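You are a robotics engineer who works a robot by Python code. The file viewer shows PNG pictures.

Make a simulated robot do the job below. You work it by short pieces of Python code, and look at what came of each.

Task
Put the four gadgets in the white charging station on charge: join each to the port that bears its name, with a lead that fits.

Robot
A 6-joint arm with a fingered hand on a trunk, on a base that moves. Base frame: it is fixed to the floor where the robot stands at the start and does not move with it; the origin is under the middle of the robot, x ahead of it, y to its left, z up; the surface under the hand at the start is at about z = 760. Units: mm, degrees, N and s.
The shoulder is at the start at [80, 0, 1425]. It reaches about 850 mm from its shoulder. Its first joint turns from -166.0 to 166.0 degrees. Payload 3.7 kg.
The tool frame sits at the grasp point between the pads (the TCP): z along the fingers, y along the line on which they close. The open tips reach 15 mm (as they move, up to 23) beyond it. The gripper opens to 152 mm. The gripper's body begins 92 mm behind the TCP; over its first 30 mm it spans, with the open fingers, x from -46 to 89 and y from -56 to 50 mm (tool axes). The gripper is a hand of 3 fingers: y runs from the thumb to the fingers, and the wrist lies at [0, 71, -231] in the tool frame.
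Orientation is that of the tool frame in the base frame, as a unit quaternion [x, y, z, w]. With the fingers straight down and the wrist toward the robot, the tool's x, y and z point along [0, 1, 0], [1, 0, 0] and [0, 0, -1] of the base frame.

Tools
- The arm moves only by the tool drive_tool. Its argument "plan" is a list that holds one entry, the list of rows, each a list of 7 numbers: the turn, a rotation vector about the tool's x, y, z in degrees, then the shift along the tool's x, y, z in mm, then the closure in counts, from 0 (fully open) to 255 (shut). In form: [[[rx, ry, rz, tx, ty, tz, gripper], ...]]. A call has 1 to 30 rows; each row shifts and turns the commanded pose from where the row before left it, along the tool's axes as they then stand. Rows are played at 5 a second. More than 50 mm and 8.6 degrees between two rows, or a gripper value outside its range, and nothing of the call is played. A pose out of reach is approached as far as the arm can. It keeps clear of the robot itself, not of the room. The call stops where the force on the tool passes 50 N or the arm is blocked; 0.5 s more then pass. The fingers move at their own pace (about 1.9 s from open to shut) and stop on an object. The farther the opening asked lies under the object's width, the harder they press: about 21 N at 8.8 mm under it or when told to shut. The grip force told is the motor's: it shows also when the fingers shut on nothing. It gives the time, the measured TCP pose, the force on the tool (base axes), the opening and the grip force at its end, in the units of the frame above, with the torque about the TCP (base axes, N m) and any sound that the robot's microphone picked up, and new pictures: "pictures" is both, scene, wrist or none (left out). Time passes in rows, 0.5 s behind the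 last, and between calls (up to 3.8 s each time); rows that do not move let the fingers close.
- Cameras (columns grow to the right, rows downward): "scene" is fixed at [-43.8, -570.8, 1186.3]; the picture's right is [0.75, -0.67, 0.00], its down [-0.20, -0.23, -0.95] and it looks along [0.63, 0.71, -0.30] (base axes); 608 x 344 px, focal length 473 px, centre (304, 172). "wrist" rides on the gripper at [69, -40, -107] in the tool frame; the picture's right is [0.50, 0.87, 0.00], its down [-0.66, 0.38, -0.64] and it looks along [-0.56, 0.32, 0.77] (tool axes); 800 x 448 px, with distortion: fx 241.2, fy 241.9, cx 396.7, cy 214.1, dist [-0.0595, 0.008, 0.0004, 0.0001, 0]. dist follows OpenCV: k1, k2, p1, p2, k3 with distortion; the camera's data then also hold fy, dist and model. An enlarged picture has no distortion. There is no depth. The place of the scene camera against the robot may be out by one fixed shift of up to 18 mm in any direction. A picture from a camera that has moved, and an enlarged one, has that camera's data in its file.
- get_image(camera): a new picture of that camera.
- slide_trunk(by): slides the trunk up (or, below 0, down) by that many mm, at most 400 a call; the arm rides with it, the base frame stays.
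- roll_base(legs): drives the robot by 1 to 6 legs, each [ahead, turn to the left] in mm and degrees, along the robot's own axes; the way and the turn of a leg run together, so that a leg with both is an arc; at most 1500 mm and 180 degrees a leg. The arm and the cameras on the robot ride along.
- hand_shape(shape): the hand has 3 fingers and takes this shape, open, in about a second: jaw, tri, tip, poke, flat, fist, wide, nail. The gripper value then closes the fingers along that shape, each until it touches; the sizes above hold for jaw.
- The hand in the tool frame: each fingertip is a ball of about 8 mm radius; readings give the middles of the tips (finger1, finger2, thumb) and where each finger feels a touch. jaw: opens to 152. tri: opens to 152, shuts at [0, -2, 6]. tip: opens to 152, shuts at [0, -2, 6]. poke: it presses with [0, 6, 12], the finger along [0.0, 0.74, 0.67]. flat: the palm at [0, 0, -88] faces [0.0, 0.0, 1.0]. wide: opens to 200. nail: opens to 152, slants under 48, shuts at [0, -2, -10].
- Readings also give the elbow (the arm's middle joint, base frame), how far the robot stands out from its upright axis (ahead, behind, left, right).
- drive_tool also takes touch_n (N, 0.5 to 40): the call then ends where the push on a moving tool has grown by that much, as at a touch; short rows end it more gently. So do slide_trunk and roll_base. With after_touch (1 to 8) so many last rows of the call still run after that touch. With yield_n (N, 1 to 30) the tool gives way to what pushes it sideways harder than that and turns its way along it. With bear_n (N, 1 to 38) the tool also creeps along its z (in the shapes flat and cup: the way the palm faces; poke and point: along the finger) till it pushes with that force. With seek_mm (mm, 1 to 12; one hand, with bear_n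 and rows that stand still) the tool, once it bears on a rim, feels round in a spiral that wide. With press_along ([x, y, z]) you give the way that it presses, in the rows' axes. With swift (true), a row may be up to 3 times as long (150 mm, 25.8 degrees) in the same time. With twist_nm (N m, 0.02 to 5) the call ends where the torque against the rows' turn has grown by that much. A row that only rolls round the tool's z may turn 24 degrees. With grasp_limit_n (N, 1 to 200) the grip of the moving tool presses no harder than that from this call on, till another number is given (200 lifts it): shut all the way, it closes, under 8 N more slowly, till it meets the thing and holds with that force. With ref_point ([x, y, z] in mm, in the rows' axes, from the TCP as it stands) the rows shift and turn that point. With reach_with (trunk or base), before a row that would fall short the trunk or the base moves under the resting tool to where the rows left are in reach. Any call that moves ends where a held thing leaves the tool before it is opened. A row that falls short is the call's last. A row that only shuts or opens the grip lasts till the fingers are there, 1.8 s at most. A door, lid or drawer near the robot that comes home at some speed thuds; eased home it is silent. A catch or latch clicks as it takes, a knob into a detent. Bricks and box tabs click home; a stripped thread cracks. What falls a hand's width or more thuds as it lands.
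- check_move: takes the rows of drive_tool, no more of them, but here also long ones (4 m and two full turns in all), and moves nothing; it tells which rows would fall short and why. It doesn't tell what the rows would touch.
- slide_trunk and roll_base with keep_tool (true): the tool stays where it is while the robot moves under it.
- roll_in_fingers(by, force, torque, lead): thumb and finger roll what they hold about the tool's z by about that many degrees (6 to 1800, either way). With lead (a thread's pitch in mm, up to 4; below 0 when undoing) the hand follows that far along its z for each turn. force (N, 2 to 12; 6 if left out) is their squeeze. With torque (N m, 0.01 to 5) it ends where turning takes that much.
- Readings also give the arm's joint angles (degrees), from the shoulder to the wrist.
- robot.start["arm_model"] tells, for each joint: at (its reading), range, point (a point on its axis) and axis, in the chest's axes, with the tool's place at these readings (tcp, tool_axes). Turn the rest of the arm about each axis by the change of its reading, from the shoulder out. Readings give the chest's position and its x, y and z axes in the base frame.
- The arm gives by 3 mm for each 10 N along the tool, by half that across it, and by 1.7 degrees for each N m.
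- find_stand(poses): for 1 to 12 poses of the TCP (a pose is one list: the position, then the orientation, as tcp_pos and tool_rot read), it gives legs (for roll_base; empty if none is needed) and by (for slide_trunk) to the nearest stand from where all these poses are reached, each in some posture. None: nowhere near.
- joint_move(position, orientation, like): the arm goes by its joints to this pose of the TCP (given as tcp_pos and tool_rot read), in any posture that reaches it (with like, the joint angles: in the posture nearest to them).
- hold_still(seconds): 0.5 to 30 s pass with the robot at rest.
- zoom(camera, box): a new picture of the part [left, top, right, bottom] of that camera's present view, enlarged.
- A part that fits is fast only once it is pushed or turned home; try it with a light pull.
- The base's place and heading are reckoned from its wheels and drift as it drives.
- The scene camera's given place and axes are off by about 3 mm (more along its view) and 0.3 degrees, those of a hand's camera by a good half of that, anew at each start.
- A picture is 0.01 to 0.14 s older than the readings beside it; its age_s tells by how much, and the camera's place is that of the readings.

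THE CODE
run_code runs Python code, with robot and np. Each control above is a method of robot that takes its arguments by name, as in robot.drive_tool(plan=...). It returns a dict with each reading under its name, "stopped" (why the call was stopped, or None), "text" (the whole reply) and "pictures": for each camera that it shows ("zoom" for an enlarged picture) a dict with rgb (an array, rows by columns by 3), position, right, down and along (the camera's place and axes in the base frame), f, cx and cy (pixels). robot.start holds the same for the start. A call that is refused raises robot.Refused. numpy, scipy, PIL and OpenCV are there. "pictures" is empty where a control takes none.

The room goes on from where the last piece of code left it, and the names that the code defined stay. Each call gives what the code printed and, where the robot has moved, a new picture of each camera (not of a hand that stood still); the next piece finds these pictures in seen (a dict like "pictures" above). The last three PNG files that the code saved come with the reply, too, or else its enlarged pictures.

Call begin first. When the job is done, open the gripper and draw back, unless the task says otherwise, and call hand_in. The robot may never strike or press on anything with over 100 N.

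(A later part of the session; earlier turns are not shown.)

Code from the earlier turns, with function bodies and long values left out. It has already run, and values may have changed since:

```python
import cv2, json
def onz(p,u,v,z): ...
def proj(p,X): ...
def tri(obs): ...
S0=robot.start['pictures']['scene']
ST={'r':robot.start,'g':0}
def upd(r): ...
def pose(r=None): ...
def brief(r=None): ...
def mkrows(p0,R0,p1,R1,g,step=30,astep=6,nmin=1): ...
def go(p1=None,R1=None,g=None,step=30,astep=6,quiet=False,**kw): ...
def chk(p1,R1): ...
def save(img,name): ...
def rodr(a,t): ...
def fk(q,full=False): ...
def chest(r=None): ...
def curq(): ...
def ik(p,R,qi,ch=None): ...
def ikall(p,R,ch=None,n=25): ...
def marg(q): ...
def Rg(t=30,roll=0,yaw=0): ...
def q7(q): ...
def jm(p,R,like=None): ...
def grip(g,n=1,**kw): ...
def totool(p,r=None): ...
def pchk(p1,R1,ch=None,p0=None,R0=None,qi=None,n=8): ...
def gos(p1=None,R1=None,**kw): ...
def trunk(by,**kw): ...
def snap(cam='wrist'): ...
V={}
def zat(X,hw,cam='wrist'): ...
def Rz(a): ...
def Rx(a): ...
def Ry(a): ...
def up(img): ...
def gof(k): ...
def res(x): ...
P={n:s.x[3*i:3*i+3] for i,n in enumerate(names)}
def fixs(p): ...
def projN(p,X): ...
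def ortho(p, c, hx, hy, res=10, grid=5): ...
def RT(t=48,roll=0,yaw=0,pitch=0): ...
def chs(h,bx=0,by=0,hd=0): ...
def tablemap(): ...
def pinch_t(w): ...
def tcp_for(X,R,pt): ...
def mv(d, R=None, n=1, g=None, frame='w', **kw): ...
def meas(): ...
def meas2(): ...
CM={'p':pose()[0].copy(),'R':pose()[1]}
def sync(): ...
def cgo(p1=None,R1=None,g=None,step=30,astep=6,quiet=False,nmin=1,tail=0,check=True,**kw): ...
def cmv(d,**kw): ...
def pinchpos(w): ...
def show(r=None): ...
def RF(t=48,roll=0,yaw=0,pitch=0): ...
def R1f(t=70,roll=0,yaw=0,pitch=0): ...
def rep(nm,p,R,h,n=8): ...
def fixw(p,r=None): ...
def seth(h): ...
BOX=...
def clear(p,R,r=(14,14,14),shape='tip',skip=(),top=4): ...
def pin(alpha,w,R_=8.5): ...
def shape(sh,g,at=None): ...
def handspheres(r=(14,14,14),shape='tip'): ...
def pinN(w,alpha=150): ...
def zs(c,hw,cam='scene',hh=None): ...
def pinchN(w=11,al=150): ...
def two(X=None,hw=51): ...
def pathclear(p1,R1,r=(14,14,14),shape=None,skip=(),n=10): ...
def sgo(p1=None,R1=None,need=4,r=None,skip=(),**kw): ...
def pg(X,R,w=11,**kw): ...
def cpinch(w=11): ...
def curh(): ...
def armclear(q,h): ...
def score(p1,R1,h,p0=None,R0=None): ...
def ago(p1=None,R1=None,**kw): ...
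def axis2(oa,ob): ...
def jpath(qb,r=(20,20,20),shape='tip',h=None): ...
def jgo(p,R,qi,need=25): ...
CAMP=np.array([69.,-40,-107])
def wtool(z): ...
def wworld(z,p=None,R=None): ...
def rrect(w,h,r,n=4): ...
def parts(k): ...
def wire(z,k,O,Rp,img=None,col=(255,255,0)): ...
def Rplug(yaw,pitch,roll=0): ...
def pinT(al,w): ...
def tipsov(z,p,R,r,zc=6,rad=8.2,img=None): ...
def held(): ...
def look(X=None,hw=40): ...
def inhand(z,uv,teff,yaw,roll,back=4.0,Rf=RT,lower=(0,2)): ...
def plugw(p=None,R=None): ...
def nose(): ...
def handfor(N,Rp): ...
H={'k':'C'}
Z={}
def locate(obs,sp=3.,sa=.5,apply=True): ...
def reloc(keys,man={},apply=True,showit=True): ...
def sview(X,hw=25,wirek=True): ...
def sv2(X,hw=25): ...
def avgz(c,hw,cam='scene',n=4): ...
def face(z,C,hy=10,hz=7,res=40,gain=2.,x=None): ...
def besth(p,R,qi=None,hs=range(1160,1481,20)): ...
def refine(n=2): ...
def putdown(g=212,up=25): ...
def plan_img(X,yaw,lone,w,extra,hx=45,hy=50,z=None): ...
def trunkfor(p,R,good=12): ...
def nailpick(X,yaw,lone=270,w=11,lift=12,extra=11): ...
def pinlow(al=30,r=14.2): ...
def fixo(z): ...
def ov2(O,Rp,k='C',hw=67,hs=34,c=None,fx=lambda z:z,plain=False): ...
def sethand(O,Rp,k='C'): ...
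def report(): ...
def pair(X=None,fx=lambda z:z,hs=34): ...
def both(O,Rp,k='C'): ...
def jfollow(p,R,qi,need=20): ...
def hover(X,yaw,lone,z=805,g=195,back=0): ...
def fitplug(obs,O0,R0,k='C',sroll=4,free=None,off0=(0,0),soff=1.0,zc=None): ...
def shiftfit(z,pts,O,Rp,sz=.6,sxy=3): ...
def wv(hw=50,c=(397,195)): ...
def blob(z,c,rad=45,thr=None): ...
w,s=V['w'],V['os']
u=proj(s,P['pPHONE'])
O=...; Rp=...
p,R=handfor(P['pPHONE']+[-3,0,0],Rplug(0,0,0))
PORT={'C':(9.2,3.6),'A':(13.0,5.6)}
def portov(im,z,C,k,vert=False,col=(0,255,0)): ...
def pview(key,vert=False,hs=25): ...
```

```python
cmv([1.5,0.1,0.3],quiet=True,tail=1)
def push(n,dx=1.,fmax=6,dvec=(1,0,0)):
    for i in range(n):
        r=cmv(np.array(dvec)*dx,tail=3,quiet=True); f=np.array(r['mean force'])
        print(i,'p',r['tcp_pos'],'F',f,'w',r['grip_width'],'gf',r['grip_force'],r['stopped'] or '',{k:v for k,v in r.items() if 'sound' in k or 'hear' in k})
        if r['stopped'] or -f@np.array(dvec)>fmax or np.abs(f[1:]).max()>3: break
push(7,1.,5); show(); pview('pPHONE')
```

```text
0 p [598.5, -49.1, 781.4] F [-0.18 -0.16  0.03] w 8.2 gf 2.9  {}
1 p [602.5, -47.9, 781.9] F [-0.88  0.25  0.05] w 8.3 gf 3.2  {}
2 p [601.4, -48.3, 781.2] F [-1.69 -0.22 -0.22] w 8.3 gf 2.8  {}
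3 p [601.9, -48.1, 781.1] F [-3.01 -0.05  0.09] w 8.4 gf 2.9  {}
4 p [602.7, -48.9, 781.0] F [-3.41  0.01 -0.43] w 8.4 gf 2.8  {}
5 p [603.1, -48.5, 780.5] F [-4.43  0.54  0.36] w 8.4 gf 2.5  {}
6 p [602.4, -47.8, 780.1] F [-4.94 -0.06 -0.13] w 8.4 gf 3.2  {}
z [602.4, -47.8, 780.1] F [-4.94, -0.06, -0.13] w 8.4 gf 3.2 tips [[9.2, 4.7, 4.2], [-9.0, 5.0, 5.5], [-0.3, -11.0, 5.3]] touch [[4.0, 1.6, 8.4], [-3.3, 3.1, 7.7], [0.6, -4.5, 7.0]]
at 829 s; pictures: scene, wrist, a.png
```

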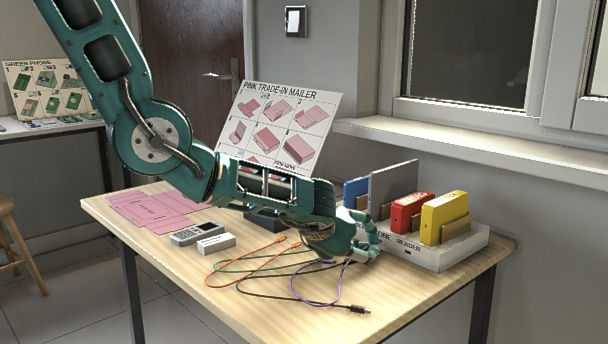

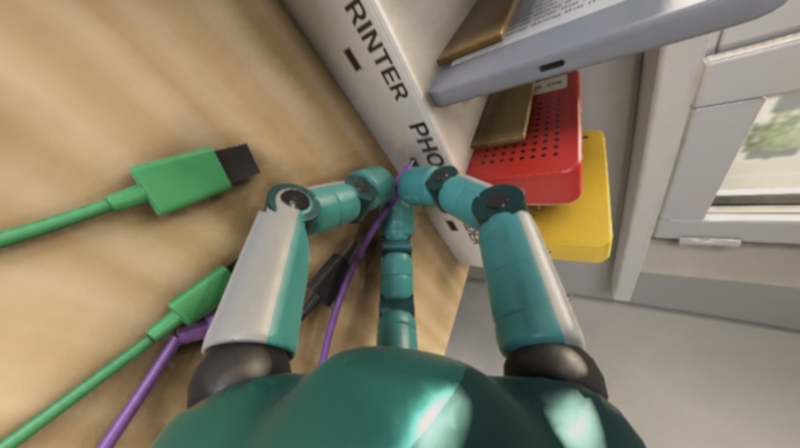

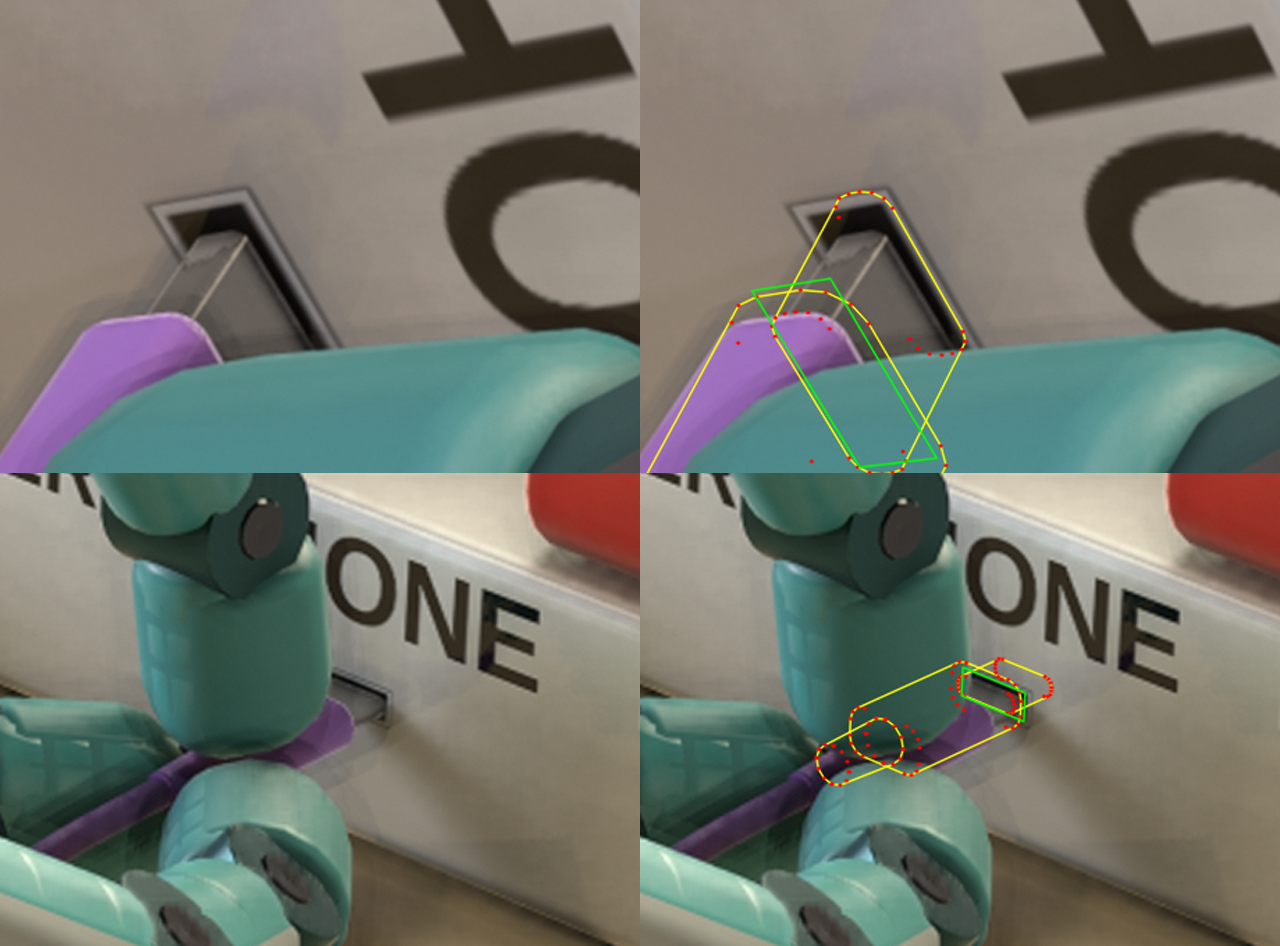

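```python
def facew(key,gain=1.8,hy=8,hz=5,res=45):
    z=wworld(avgz(proj(wworld(snap('wrist')),P[key]),34,'wrist',3)); return face(z,P[key],hy,hz,res,gain)
a=facew('pPHONE')
cmv([-3.5,0,0],step=1.2,tail=3,quiet=True); show(); b=facew('pPHONE')
save(np.hstack([a,b]),'b.png')
```

```text
z [602.2, -47.4, 782.3] F [-1.34, 0.2, -0.25] w 8.4 gf 3.0 tips [[9.2, 4.7, 4.2], [-9.0, 5.0, 5.5], [-0.3, -11.0, 5.3]] touch [[4.2, 2.2, 8.2], [-2.9, 2.2, 6.6], [0.5, -4.0, 6.4]]
at 831 s; pictures: scene, wrist, b.png
```

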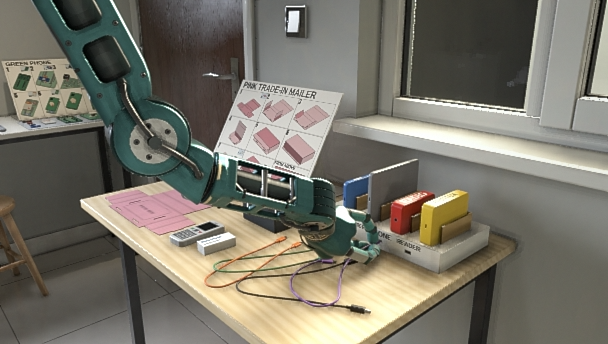

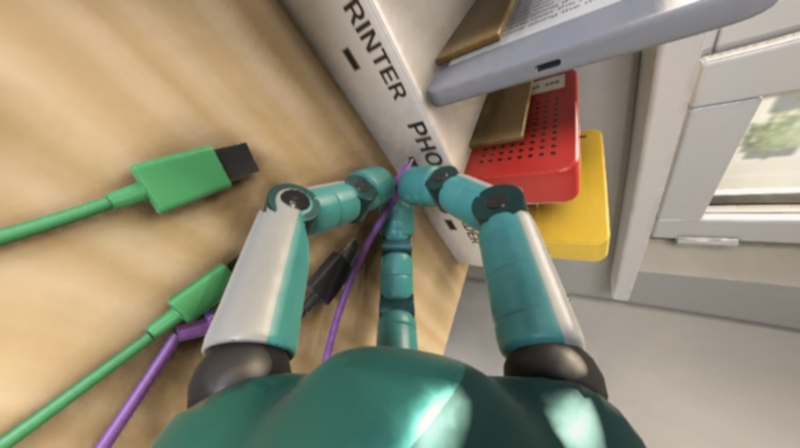

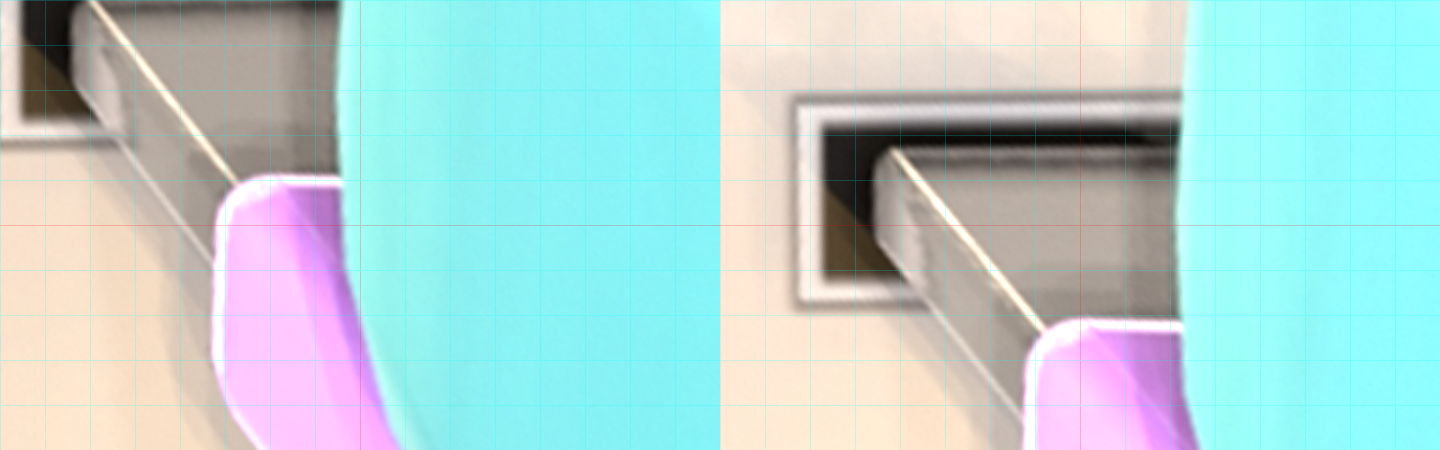

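```python
cmv([-3,0,0],step=1.5,tail=1,quiet=True); cmv([0,.8,0],tail=1,quiet=True)
push(3,1.,1.0); a=facew('pPHONE')
push(4,1.,4.5); b=facew('pPHONE')
save(np.hstack([a,b]),'b.png')
```

```text
0 p [601.4, -47.2, 781.5] F [-0.51  0.16 -0.03] w 8.3 gf 2.5  {}
1 p [600.8, -47.0, 780.2] F [-1.73 -0.15  0.04] w 8.3 gf 3.0  {}
0 p [601.9, -48.2, 780.7] F [-2.42  0.27  0.51] w 8.3 gf 3.0  {}
1 p [602.2, -48.1, 780.8] F [-3.18 -0.17  0.26] w 8.4 gf 3.4  {}
2 p [602.6, -46.6, 781.3] F [-3.78 -0.17  0.6 ] w 8.4 gf 3.5  {}
3 p [602.6, -46.6, 781.3] F [-3.99 -0.25 -0.09] w 8.4 gf 3.3  {}
at 837 s; pictures: scene, wrist, b.png
```

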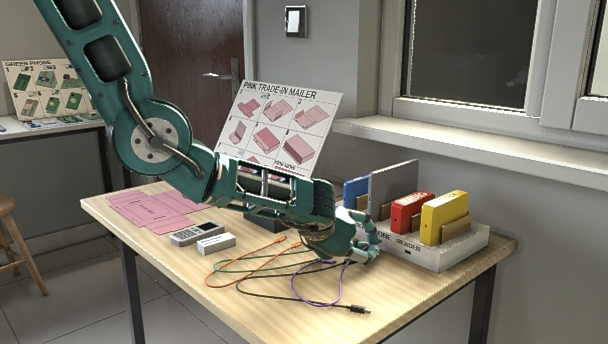

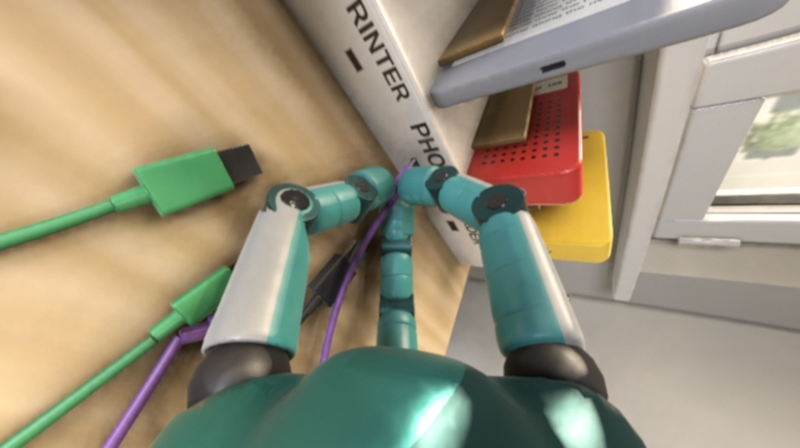

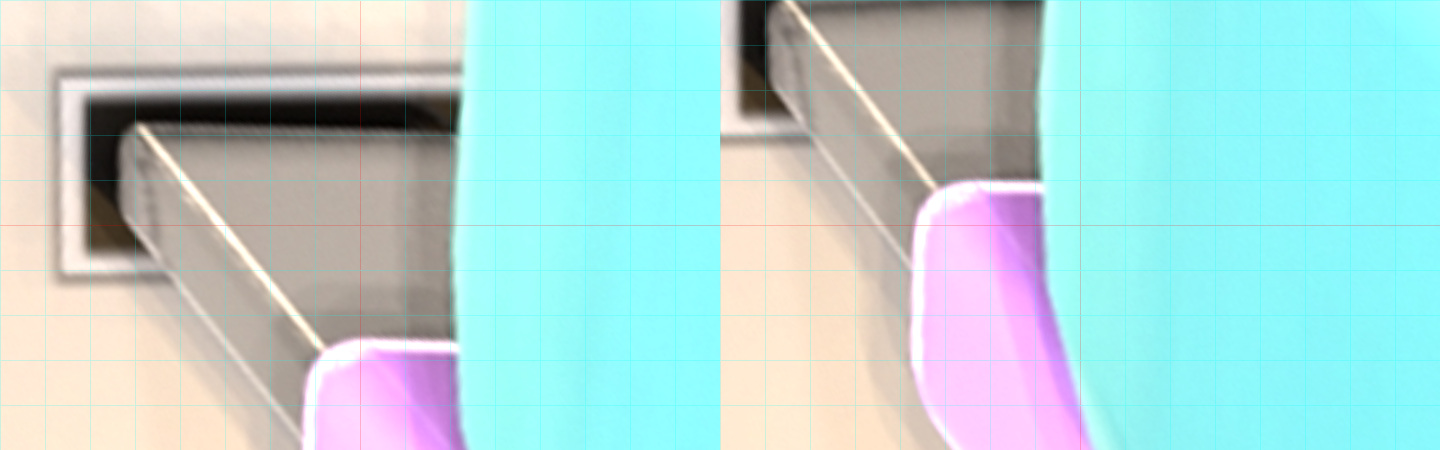

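```python
grip(255,3,grasp_limit_n=8); show()
def facew(key,gain=1.6,hy=8,hz=6,res=40,back=0):
    keep=CM['p'].copy(); f=np.array(ST['r'].get('mean force',[0,0,0]))
    z=wworld(avgz(proj(wworld(snap('wrist')),P[key]-[f[0]*.8,0,0]),34,'wrist',2),p=keep+[f[0]*.8,0,0],R=CM['R']); return face(z,P[key]+[0,0,-2],hy,hz,res,gain)
push(4,1.,7); a=facew('pPHONE')
if -ST['r']['mean force'][0]<9: push(4,1.,11)
b=facew('pPHONE'); show(); save(np.hstack([a,b]),'b.png'); pview('pPHONE')
```

```text
z [603.0, -47.6, 781.3] F [-3.92, -0.07, 1.15] w 9.3 gf 7.9 tips [[8.2, 5.5, 4.1], [-8.0, 4.8, 4.8], [-0.1, -10.1, 5.3]] touch [[6.4, 2.6, 10.3], [-3.2, 2.3, 6.1], [0.0, -3.9, 6.3]] 
0 p [603.4, -47.7, 781.1] F [-6.21  0.51  3.15] w 9.4 gf 7.9  {}
0 p [603.8, -47.4, 781.0] F [-6.24  0.27  2.99] w 9.7 gf 7.6  {}
1 p [604.2, -47.3, 781.4] F [-8.7   0.1   2.75] w 9.8 gf 8.0  {}
2 p [605.2, -46.8, 780.1] F [-9.58 -0.5   2.41] w 7.9 gf 5.1  {}
3 p [605.4, -46.6, 779.8] F [-10.95  -0.68   2.78] w 7.3 gf 4.8  {}
z [605.4, -46.6, 779.8] F [-10.95, -0.68, 2.78] w 7.3 gf 4.8 tips [[8.2, 5.5, 4.1], [-8.0, 4.8, 4.8], [0.8, -11.0, 5.9]] touch [[6.2, 2.7, 13.2], [-2.8, 2.9, 7.4], [-0.6, -4.6, 7.2]]
at 843 s; pictures: scene, wrist, b.png, a.png
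```

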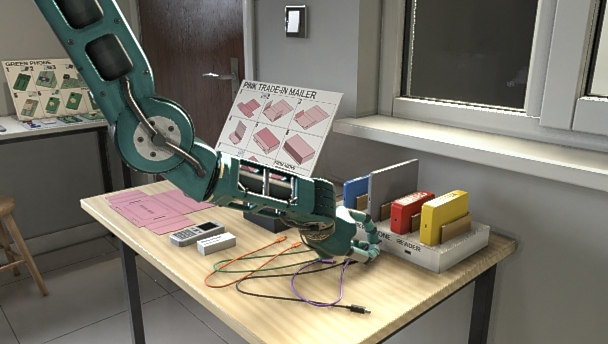

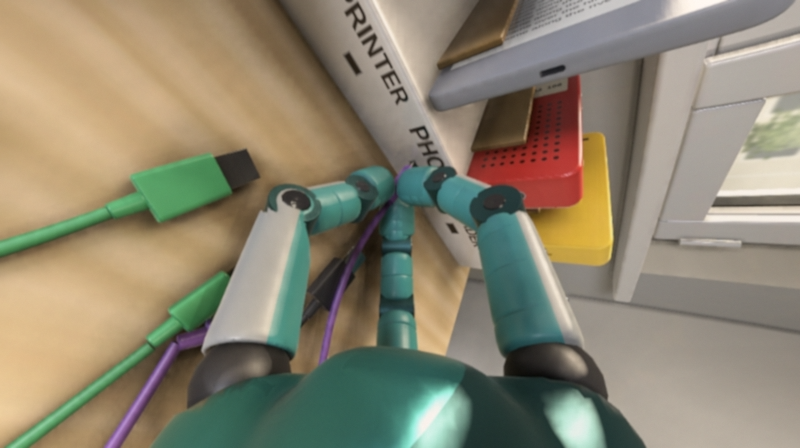

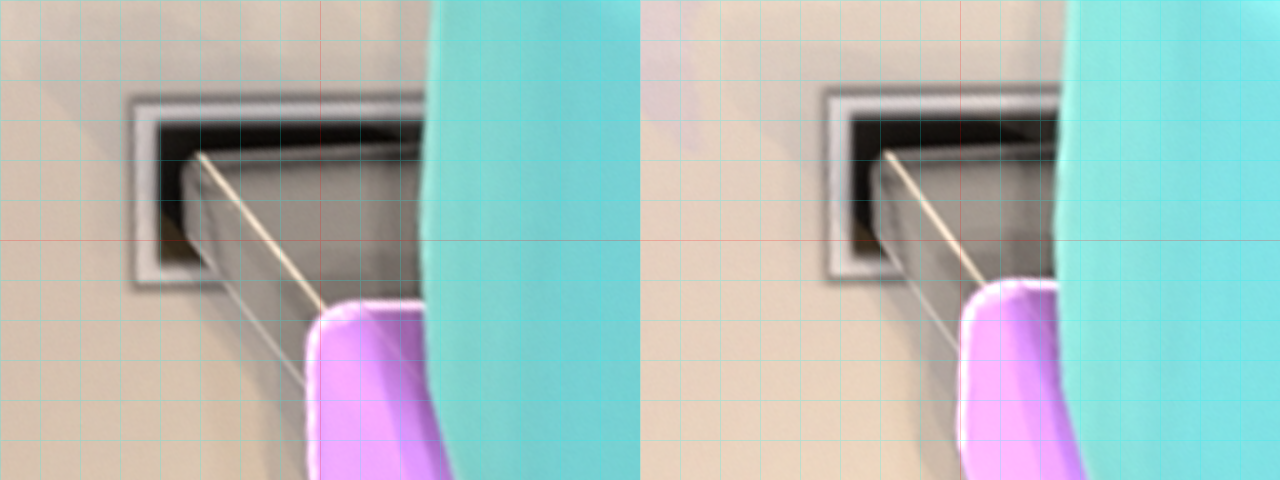

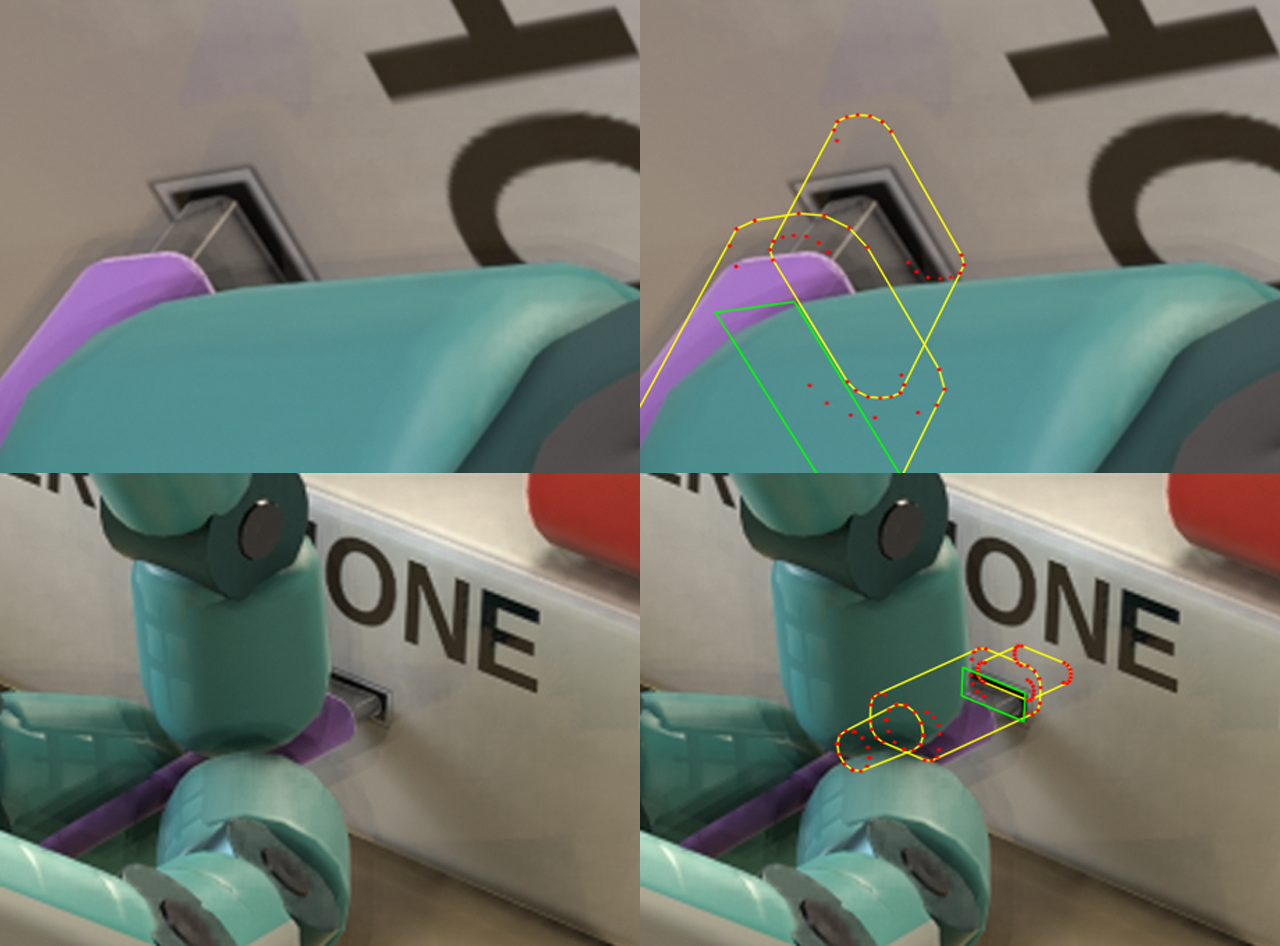

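```python
cmv([-5,0,0.8],step=1.3,tail=3,quiet=True); show()
keep=CM['p'].copy(); keepR=CM['R']
reloc(['pPRINTER','grey'],apply=False,showit=False)
V['w']=zs([404,182],45,'wrist'); V['os']=fixs(zs(proj(fixs(S0),P['pPHONE']+[-16,0,0]),25))
save(V['w']['rgb'],'a.png'); save(cv2.resize(V['os']['rgb'],None,fx=2,fy=2,interpolation=cv2.INTER_CUBIC),'b.png'); save(facew('pPHONE'),'c.png')
print(CM['p']+CM['R'].apply(CAMP)-P['pPHONE'])
```

```text
z [604.0, -48.4, 781.7] F [-3.0, 0.96, 0.7] w 6.8 gf 7.7 tips [[7.6, 4.9, 4.0], [-8.0, 4.8, 4.8], [-0.3, -10.1, 4.8]] touch [[6.2, 2.8, 12.0], [-3.2, 1.9, 5.5], [1.2, -4.8, 6.4]] 
pPRINTER [404. 229.] (array([424.4, 184.2]), [187, 255, 16970])
grey [393. 229.] (array([425.4, 165.6]), [291, 133, 15971])
locate [-1.64 -0.79 -1.01  0.13 -0.05  0.  ] res mm [-0.01 -0.02  0.    0.03]
[-98.59  79.47  85.69]
at 844 s; pictures: scene, wrist, a.png, b.png, c.png
```

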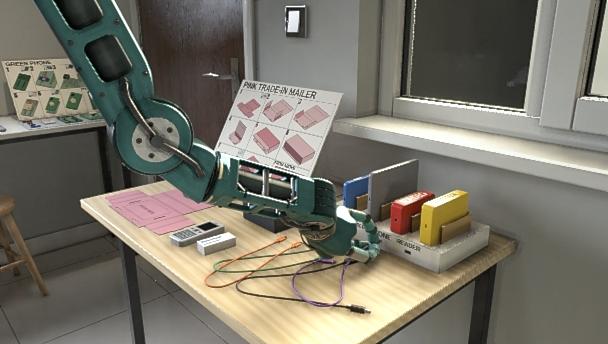

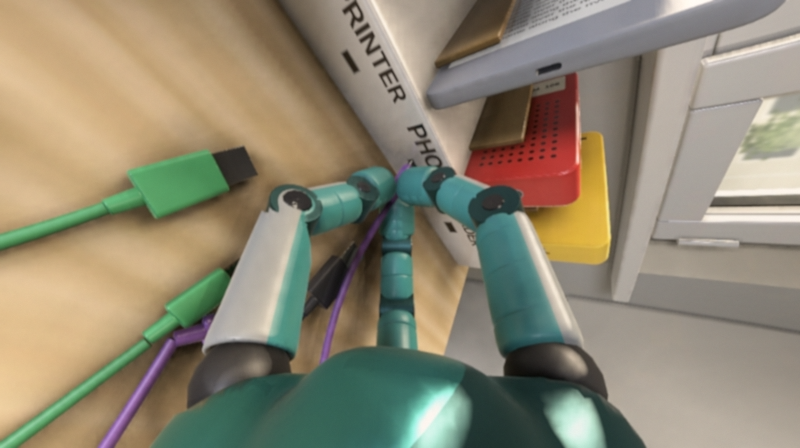

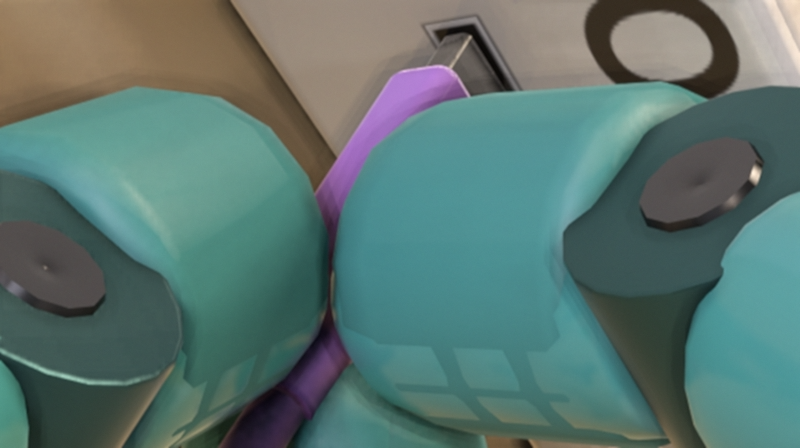

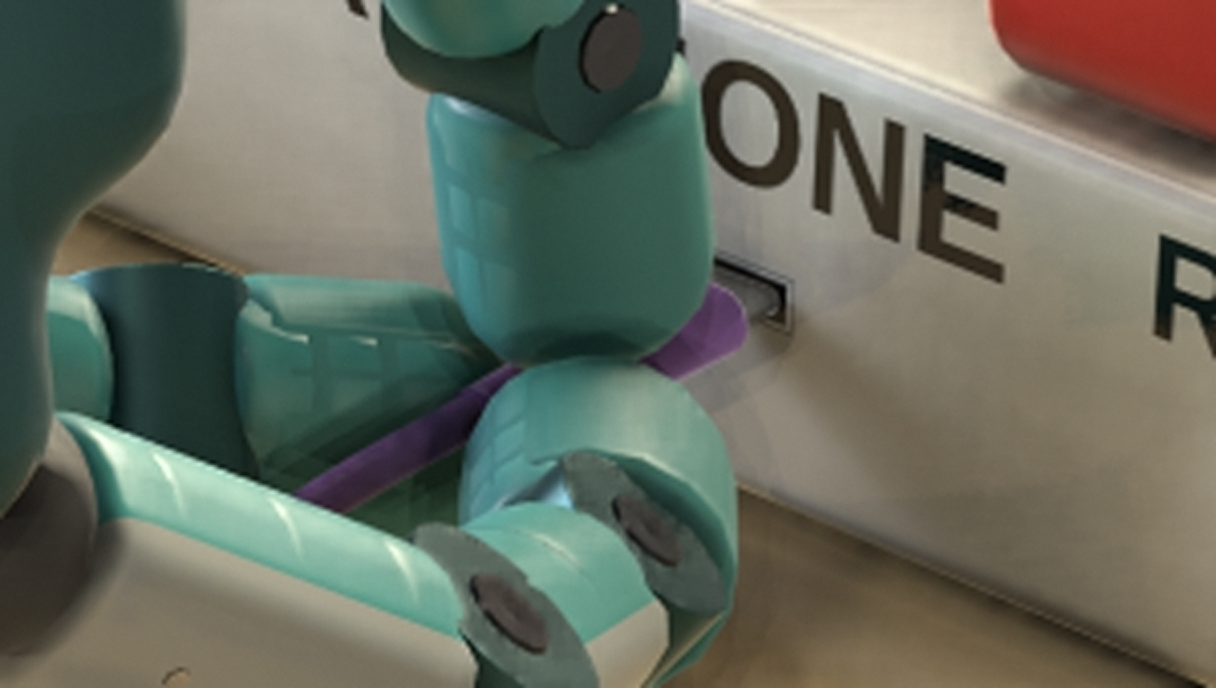

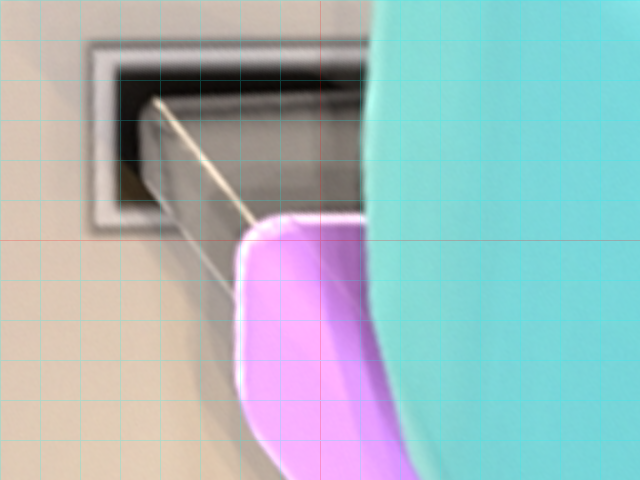

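```python
def push2(n,dx=1.5,fmax=20,comp=.25):
    dv=np.zeros(3); out=[]
    for i in range(n):
        r=cmv(np.array([dx,dv[1],dv[2]]),tail=3,quiet=True); f=np.array(r['mean force'])
        extra={k:v for k,v in r.items() if k not in ('stopped','text','clock','tcp_pos','tool_rot','wrist_force','wrist_torque','grip_width','grip_force','shape','joint angles','elbow','trunk travel left (down, up)','robot x, y, heading','stands out','chest position','chest axes','pictures','arm_model','mean force','fingertips','touch',"joints allow a turn about the tool's z of")}
        print(i,'p',r['tcp_pos'],'F',f,'w',r['grip_width'],'gf',r['grip_force'],r['stopped'] or '',extra or '')
        dv=np.clip(f*comp,-.6,.6)
        if r['stopped'] or -f[0]>fmax or np.abs(f[1:]).max()>6 or extra: break
    return r
grip(255,3,grasp_limit_n=13); show()
push2(5,1.5,12); a=facew('pPHONE')
r=push2(3,1.5,18); b=facew('pPHONE'); show(); save(np.hstack([a,b]),'b.png')
```

```text
z [604.1, -48.5, 782.2] F [-2.87, 1.32, 1.5] w 6.9 gf 13.2 tips [[7.6, 4.9, 4.0], [-6.9, 3.9, 4.8], [-0.5, -9.1, 4.8]] touch [[5.9, 2.3, 11.9], [-3.2, 1.1, 5.3], [1.6, -4.1, 7.2]] 
0 p [604.0, -47.6, 781.4] F [-5.77  0.71  2.04] w 6.9 gf 12.8  
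1 p [604.1, -47.2, 781.5] F [-7.63  0.11  2.27] w 6.9 gf 12.9  
2 p [604.2, -47.3, 781.4] F [-9.95  0.35  2.65] w 6.9 gf 13.3  
3 p [604.4, -47.9, 781.3] F [-11.97   0.38   3.2 ] w 7.0 gf 13.0  
4 p [604.8, -47.6, 781.6] F [-13.32  -0.41   2.67] w 7.0 gf 13.1  
0 p [605.8, -46.6, 781.5] F [-14.34  -0.03   2.68] w 7.2 gf 13.6  
1 p [609.7, -46.3, 783.0] F [-12.05   0.03   2.38] w 7.6 gf 13.3  {'heard': 'snap'}
z [609.7, -46.3, 783.0] F [-12.05, 0.03, 2.38] w 7.6 gf 13.3 tips [[6.8, 4.6, 3.8], [-6.7, 3.9, 4.0], [-0.5, -9.1, 4.8]] touch [[5.9, 2.4, 10.9], [-3.1, 2.6, 5.7], [0.6, -5.1, 7.1]]
at 852 s; pictures: scene, wrist, b.png
```

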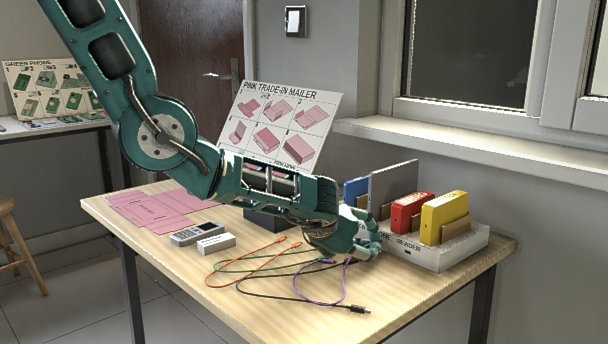

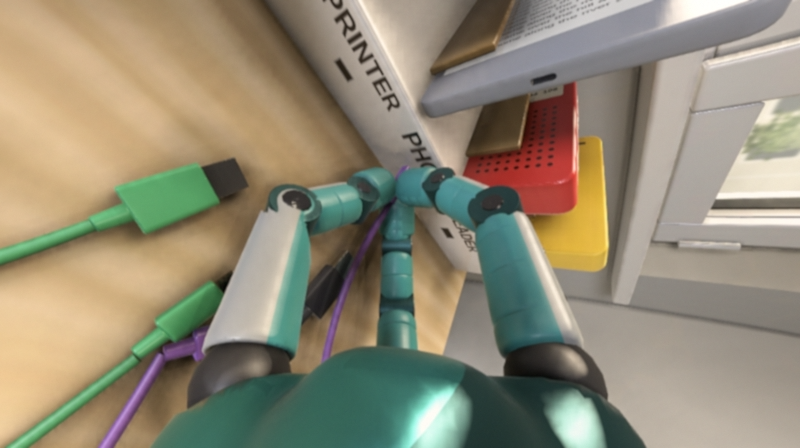

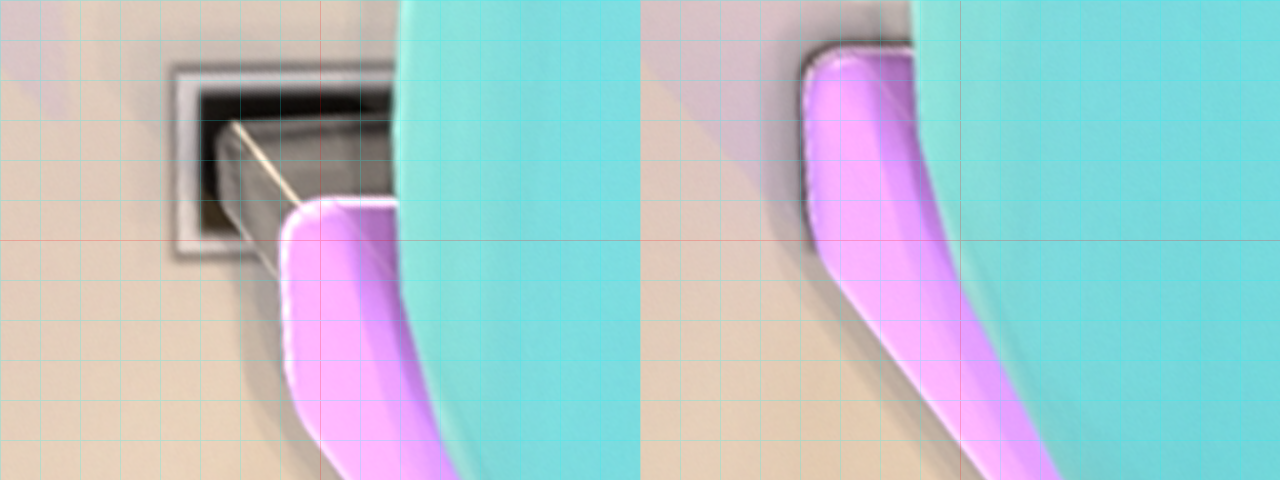

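```python
def relax(n=4,k=(.62,.3,.3),tol=.7,target=(0,0,0)):
    for i in range(n):
        f=np.array(ST['r']['mean force'])-target
        if np.abs(f).max()<tol: break
        cmv(np.clip(f*np.array(k),-5,5),step=2,tail=3,quiet=True); print('  F',ST['r']['mean force'],ST['r'].get('heard',''),ST['r']['stopped'] or '')
relax(5)
relax(3,target=np.array([2.5,0,0])); a=facew('pPHONE'); relax(2)
grip(222,3,grasp_limit_n=200); show()
sync(); cmv([-8,0,8],step=4,quiet=True,touch_n=3); cmv([-15,0,30],step=10,quiet=True,tail=1); show()
save(np.hstack([a,facew('pPHONE')]),'b.png'); im,z=tablemap(); save(im,'map.png')
```

```text
F [-4.41, 0.69, -0.03]  
  F [-0.75, 0.04, -0.66]  
  F [1.91, 0.1, -0.02]  
  F [0.94, 0.04, 0.48]  
  F [-2.41, 0.26, 1.06]  
  F [2.0, 0.32, -0.17]  
  F [0.74, 0.2, 0.95]  
  F [-2.04, 0.07, 0.54]  
z [609.7, -47.2, 786.0] F [-0.9, -0.05, 0.52] w 20.3 gf 0.1 tips [[14.7, 8.5, 5.6], [-16.2, 8.5, 5.7], [0.1, -18.4, 6.4]] touch None 
z [586.4, -48.4, 823.5] F [0.7, 0.4, 0.3] w 20.3 gf 0.0 tips [[14.7, 8.5, 5.6], [-16.2, 8.5, 5.7], [0.1, -18.4, 6.4]] touch None
at 864 s; pictures: scene, wrist, b.png, map.png
```

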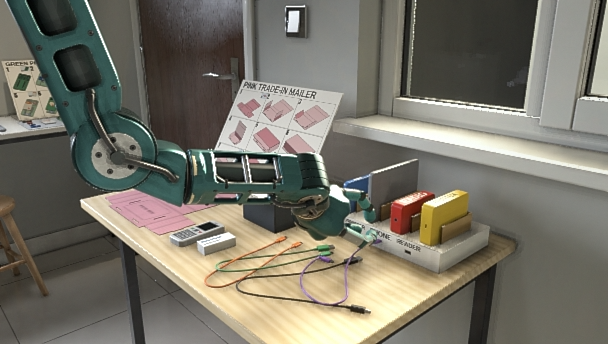

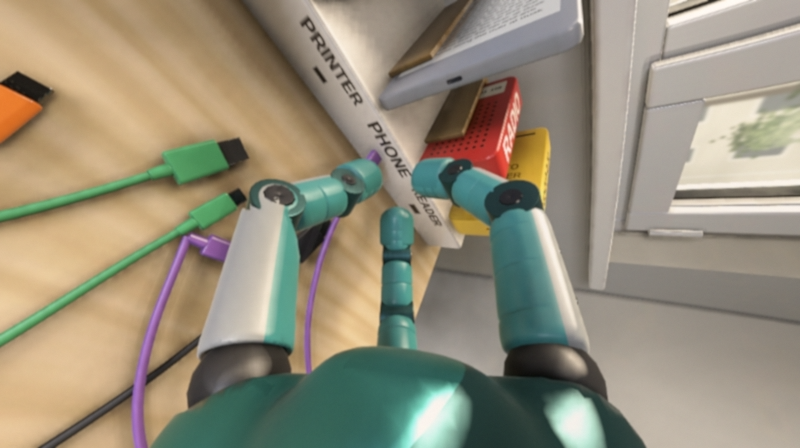

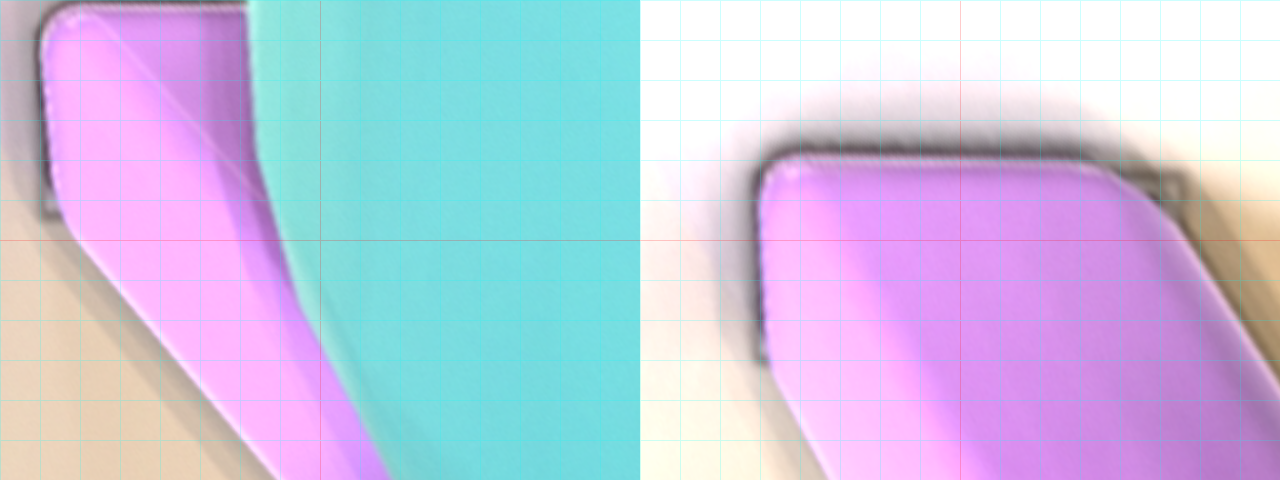

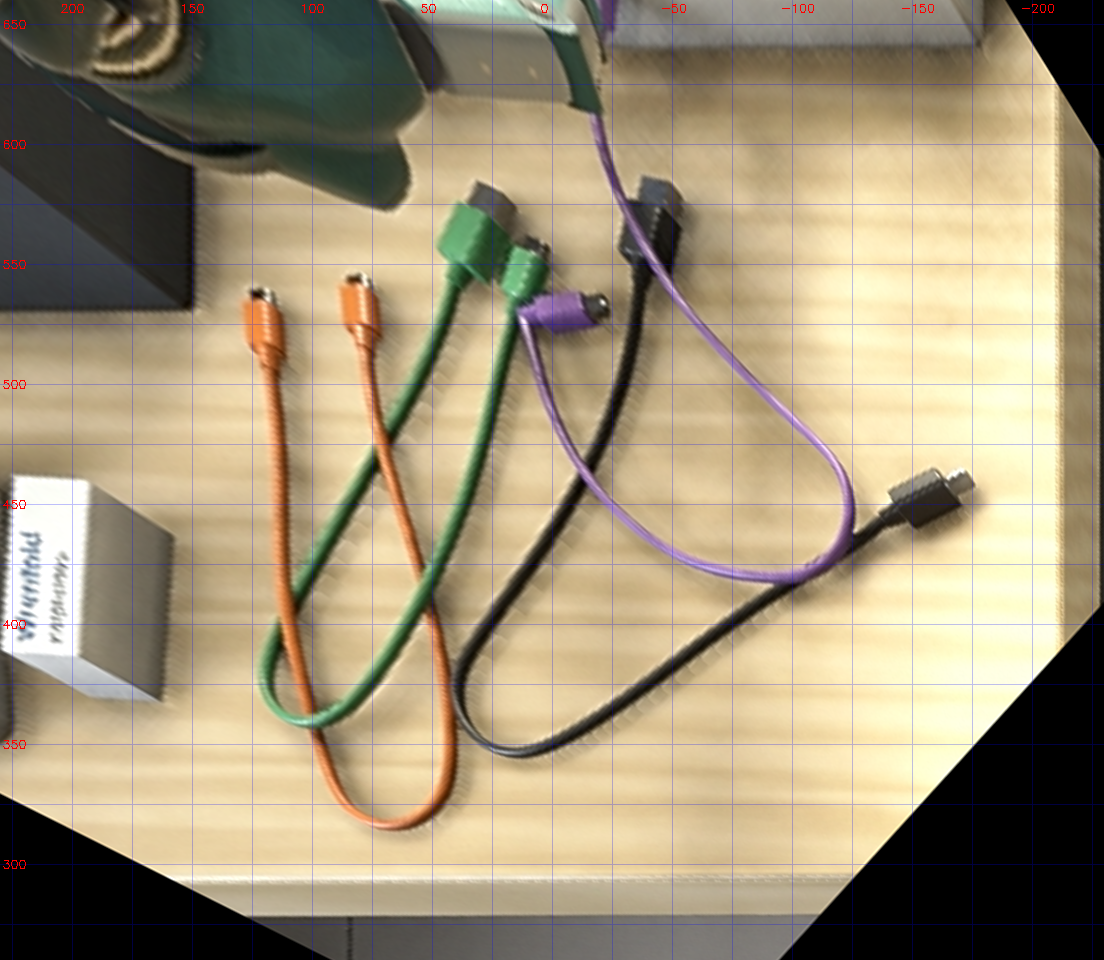

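```python
ago([520,-40,880],R1f(45,0,0),step=25)
shape('nail',200)
r=upd(robot.slide_trunk(by=40.)); sync(); print(curh())
jfollow([480,-20,910],Rg(0,0,10),[0,15,80,-40,-95,-105])
z=fixs(robot.zoom(camera='scene',box=[60,150,340,308])['pictures']['zoom'])
save(ortho(z,[480,330,761],220,260,res=2,grid=25),'map.png'); save(cv2.resize(z['rgb'],None,fx=1.6,fy=1.6),'b.png')
```

```text
1417.2
jpath [  -7.   16.   90.  -41. -101. -103.] (((64.7, 'grey', 'f20'), 234, [548.0, -5.0, 914.0]), 224, 897.0)
q [  -7.4   16.    90.3  -41.  -100.5 -102.3] miss [-1.8 -0.4 -0.5] []
at 876 s; pictures: scene, wrist, map.png, b.png
```

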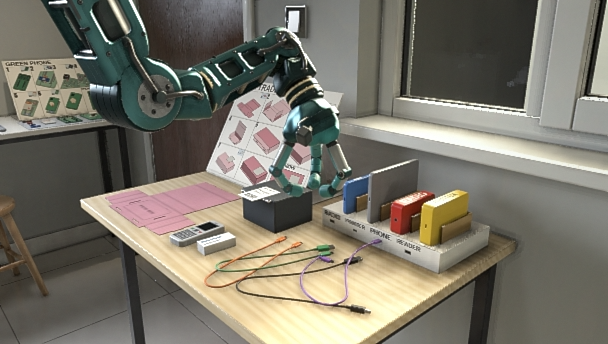

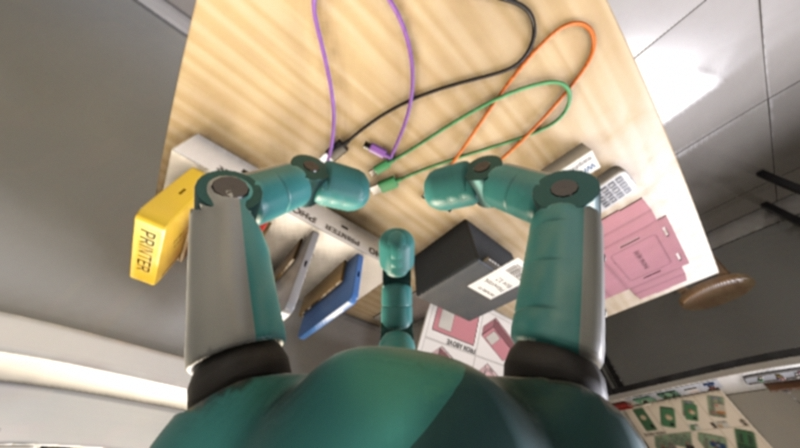

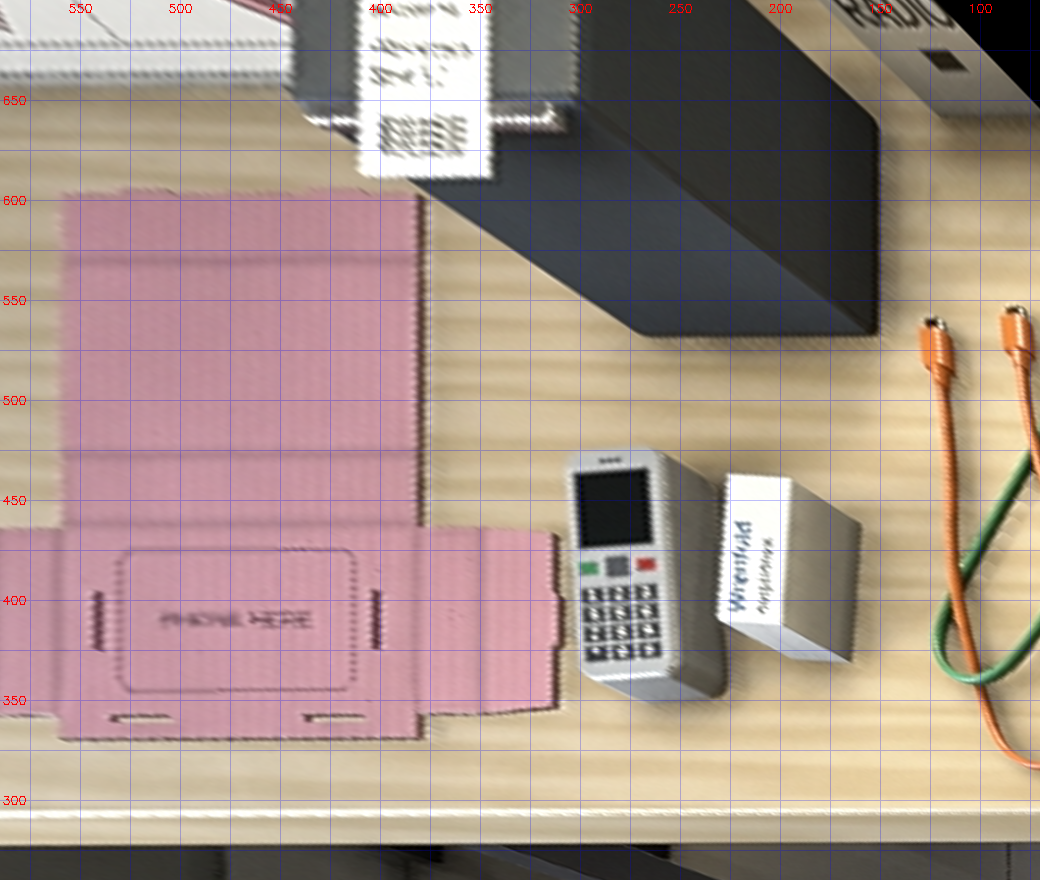

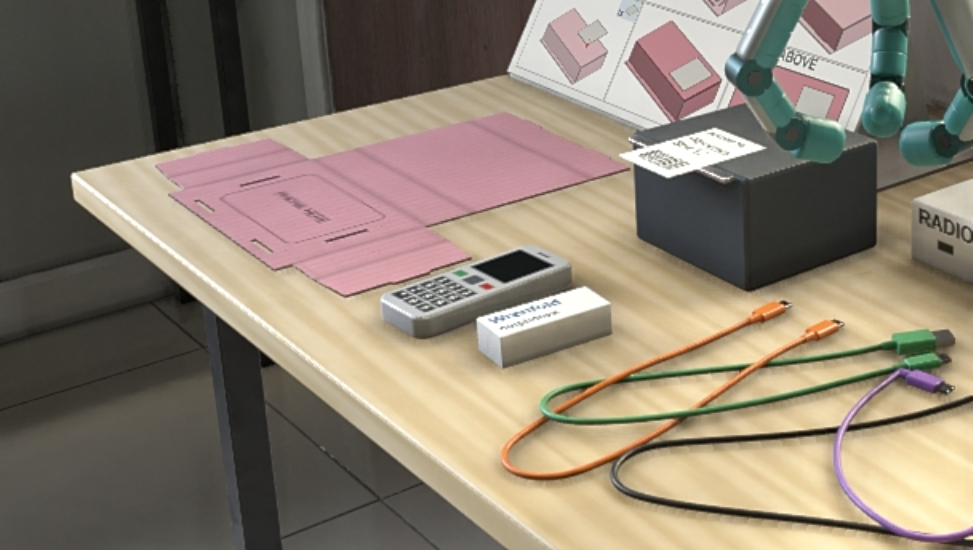

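```python
BOX['label']=([492,168,832],[590,248,852])
for p in ([440,100,1190],[440,100,1100],[480,400,1190],[480,400,1050]):
  for t in (0,20,35):
    print(p,t,[ (y,besth(p,Rg(t,0,y),[-15,20,90,-30,-100,-100],hs=(1440,1478))[0]) for y in (0,30,60,90)])
print([ (y,besth([495,322,757],Rg(0,0,y),[-40,20,60,-30,-90,-100],hs=range(1260,1461,40))) for y in (0,30,60,90)])
hover([520,112],5,270,z=810)
z=wworld(zat([520,100,763],150)); save(np.hstack([plan_img([520,112],5,270,10.5,11,z=z),plan_img([527,73],8,270,10.5,11,z=z)]),'a.png')
```

```text
[440, 100, 1190] 0 [(0, -146.8), (30, -78.9), (60, -36.1), (90, -19.4)]
[440, 100, 1190] 20 [(0, -90.8), (30, -35.4), (60, -10.7), (90, -1.6)]
[440, 100, 1190] 35 [(0, -44.0), (30, 0.1), (60, 0.7), (90, 8.8)]
[440, 100, 1100] 0 [(0, -97.1), (30, -26.4), (60, 6.3), (90, 4.4)]
[440, 100, 1100] 20 [(0, -45.7), (30, 5.8), (60, 13.9), (90, 11.2)]
[440, 100, 1100] 35 [(0, -4.8), (30, 10.6), (60, 11.1), (90, 14.6)]
[480, 400, 1190] 0 [(0, -12.2), (30, -4.6), (60, 7.7), (90, 17.3)]
[480, 400, 1190] 20 [(0, -23.1), (30, -7.0), (60, 11.7), (90, 21.4)]
[480, 400, 1190] 35 [(0, -43.6), (30, 5.5), (60, 20.2), (90, 29.6)]
[480, 400, 1050] 0 [(0, -24.2), (30, -1.7), (60, 26.0), (90, 36.9)]
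[480, 400, 1050] 20 [(0, 0.0), (30, 14.4), (60, 30.5), (90, 43.2)]
[480, 400, 1050] 35 [(0, 6.1), (30, 20.5), (60, 41.5), (90, 44.6)]
[(0, (-20.5, 1260, [-43.0, 58.0, 13.0, -28.0, -98.0, -44.0])), (30, (8.3, 1260, [-45.0, 53.0, 24.0, -38.0, -90.0, -70.0])), (60, (33.1, 1260, [-45.0, 39.0, 53.0, -39.0, -82.0, -102.0])), (90, (40.5, 1300, [-43.0, 32.0, 57.0, -30.0, -61.0, -128.0]))]
trunk -> 1361
Traceback (most recent call last):
  File "code194", line 6, in <module>
    hover([520,112],5,270,z=810)
    ~~~~~^^^^^^^^^^^^^^^^^^^^^^^
  File "code171", line 16, in hover
    trunkfor([X[0],X[1],757],R); ago([X[0]+off[0],X[1]+off[1],z],R,step=25,astep=7,tail=1,g=g); refine(1)
                                 ~~~^^^^^^^^^^^^^^^^^^^^^^^^^^^^^^^^^^^^^^^^^^^^^^^^^^^^^^^^^^
  File "code90", line 26, in ago
    return sgo(p1,R1,**kw)
  File "code64", line 11, in sgo
    if c[0]<need: raise Exception(f'too close {c}')
                  ^^^^^^^^^^^^^^^^^^^^^^^^^^^^^^^^^
Exception: too close (-3.0, 'box', 'f21', np.float64(1.0))
at 877 s; pictures: scene, wrist
```

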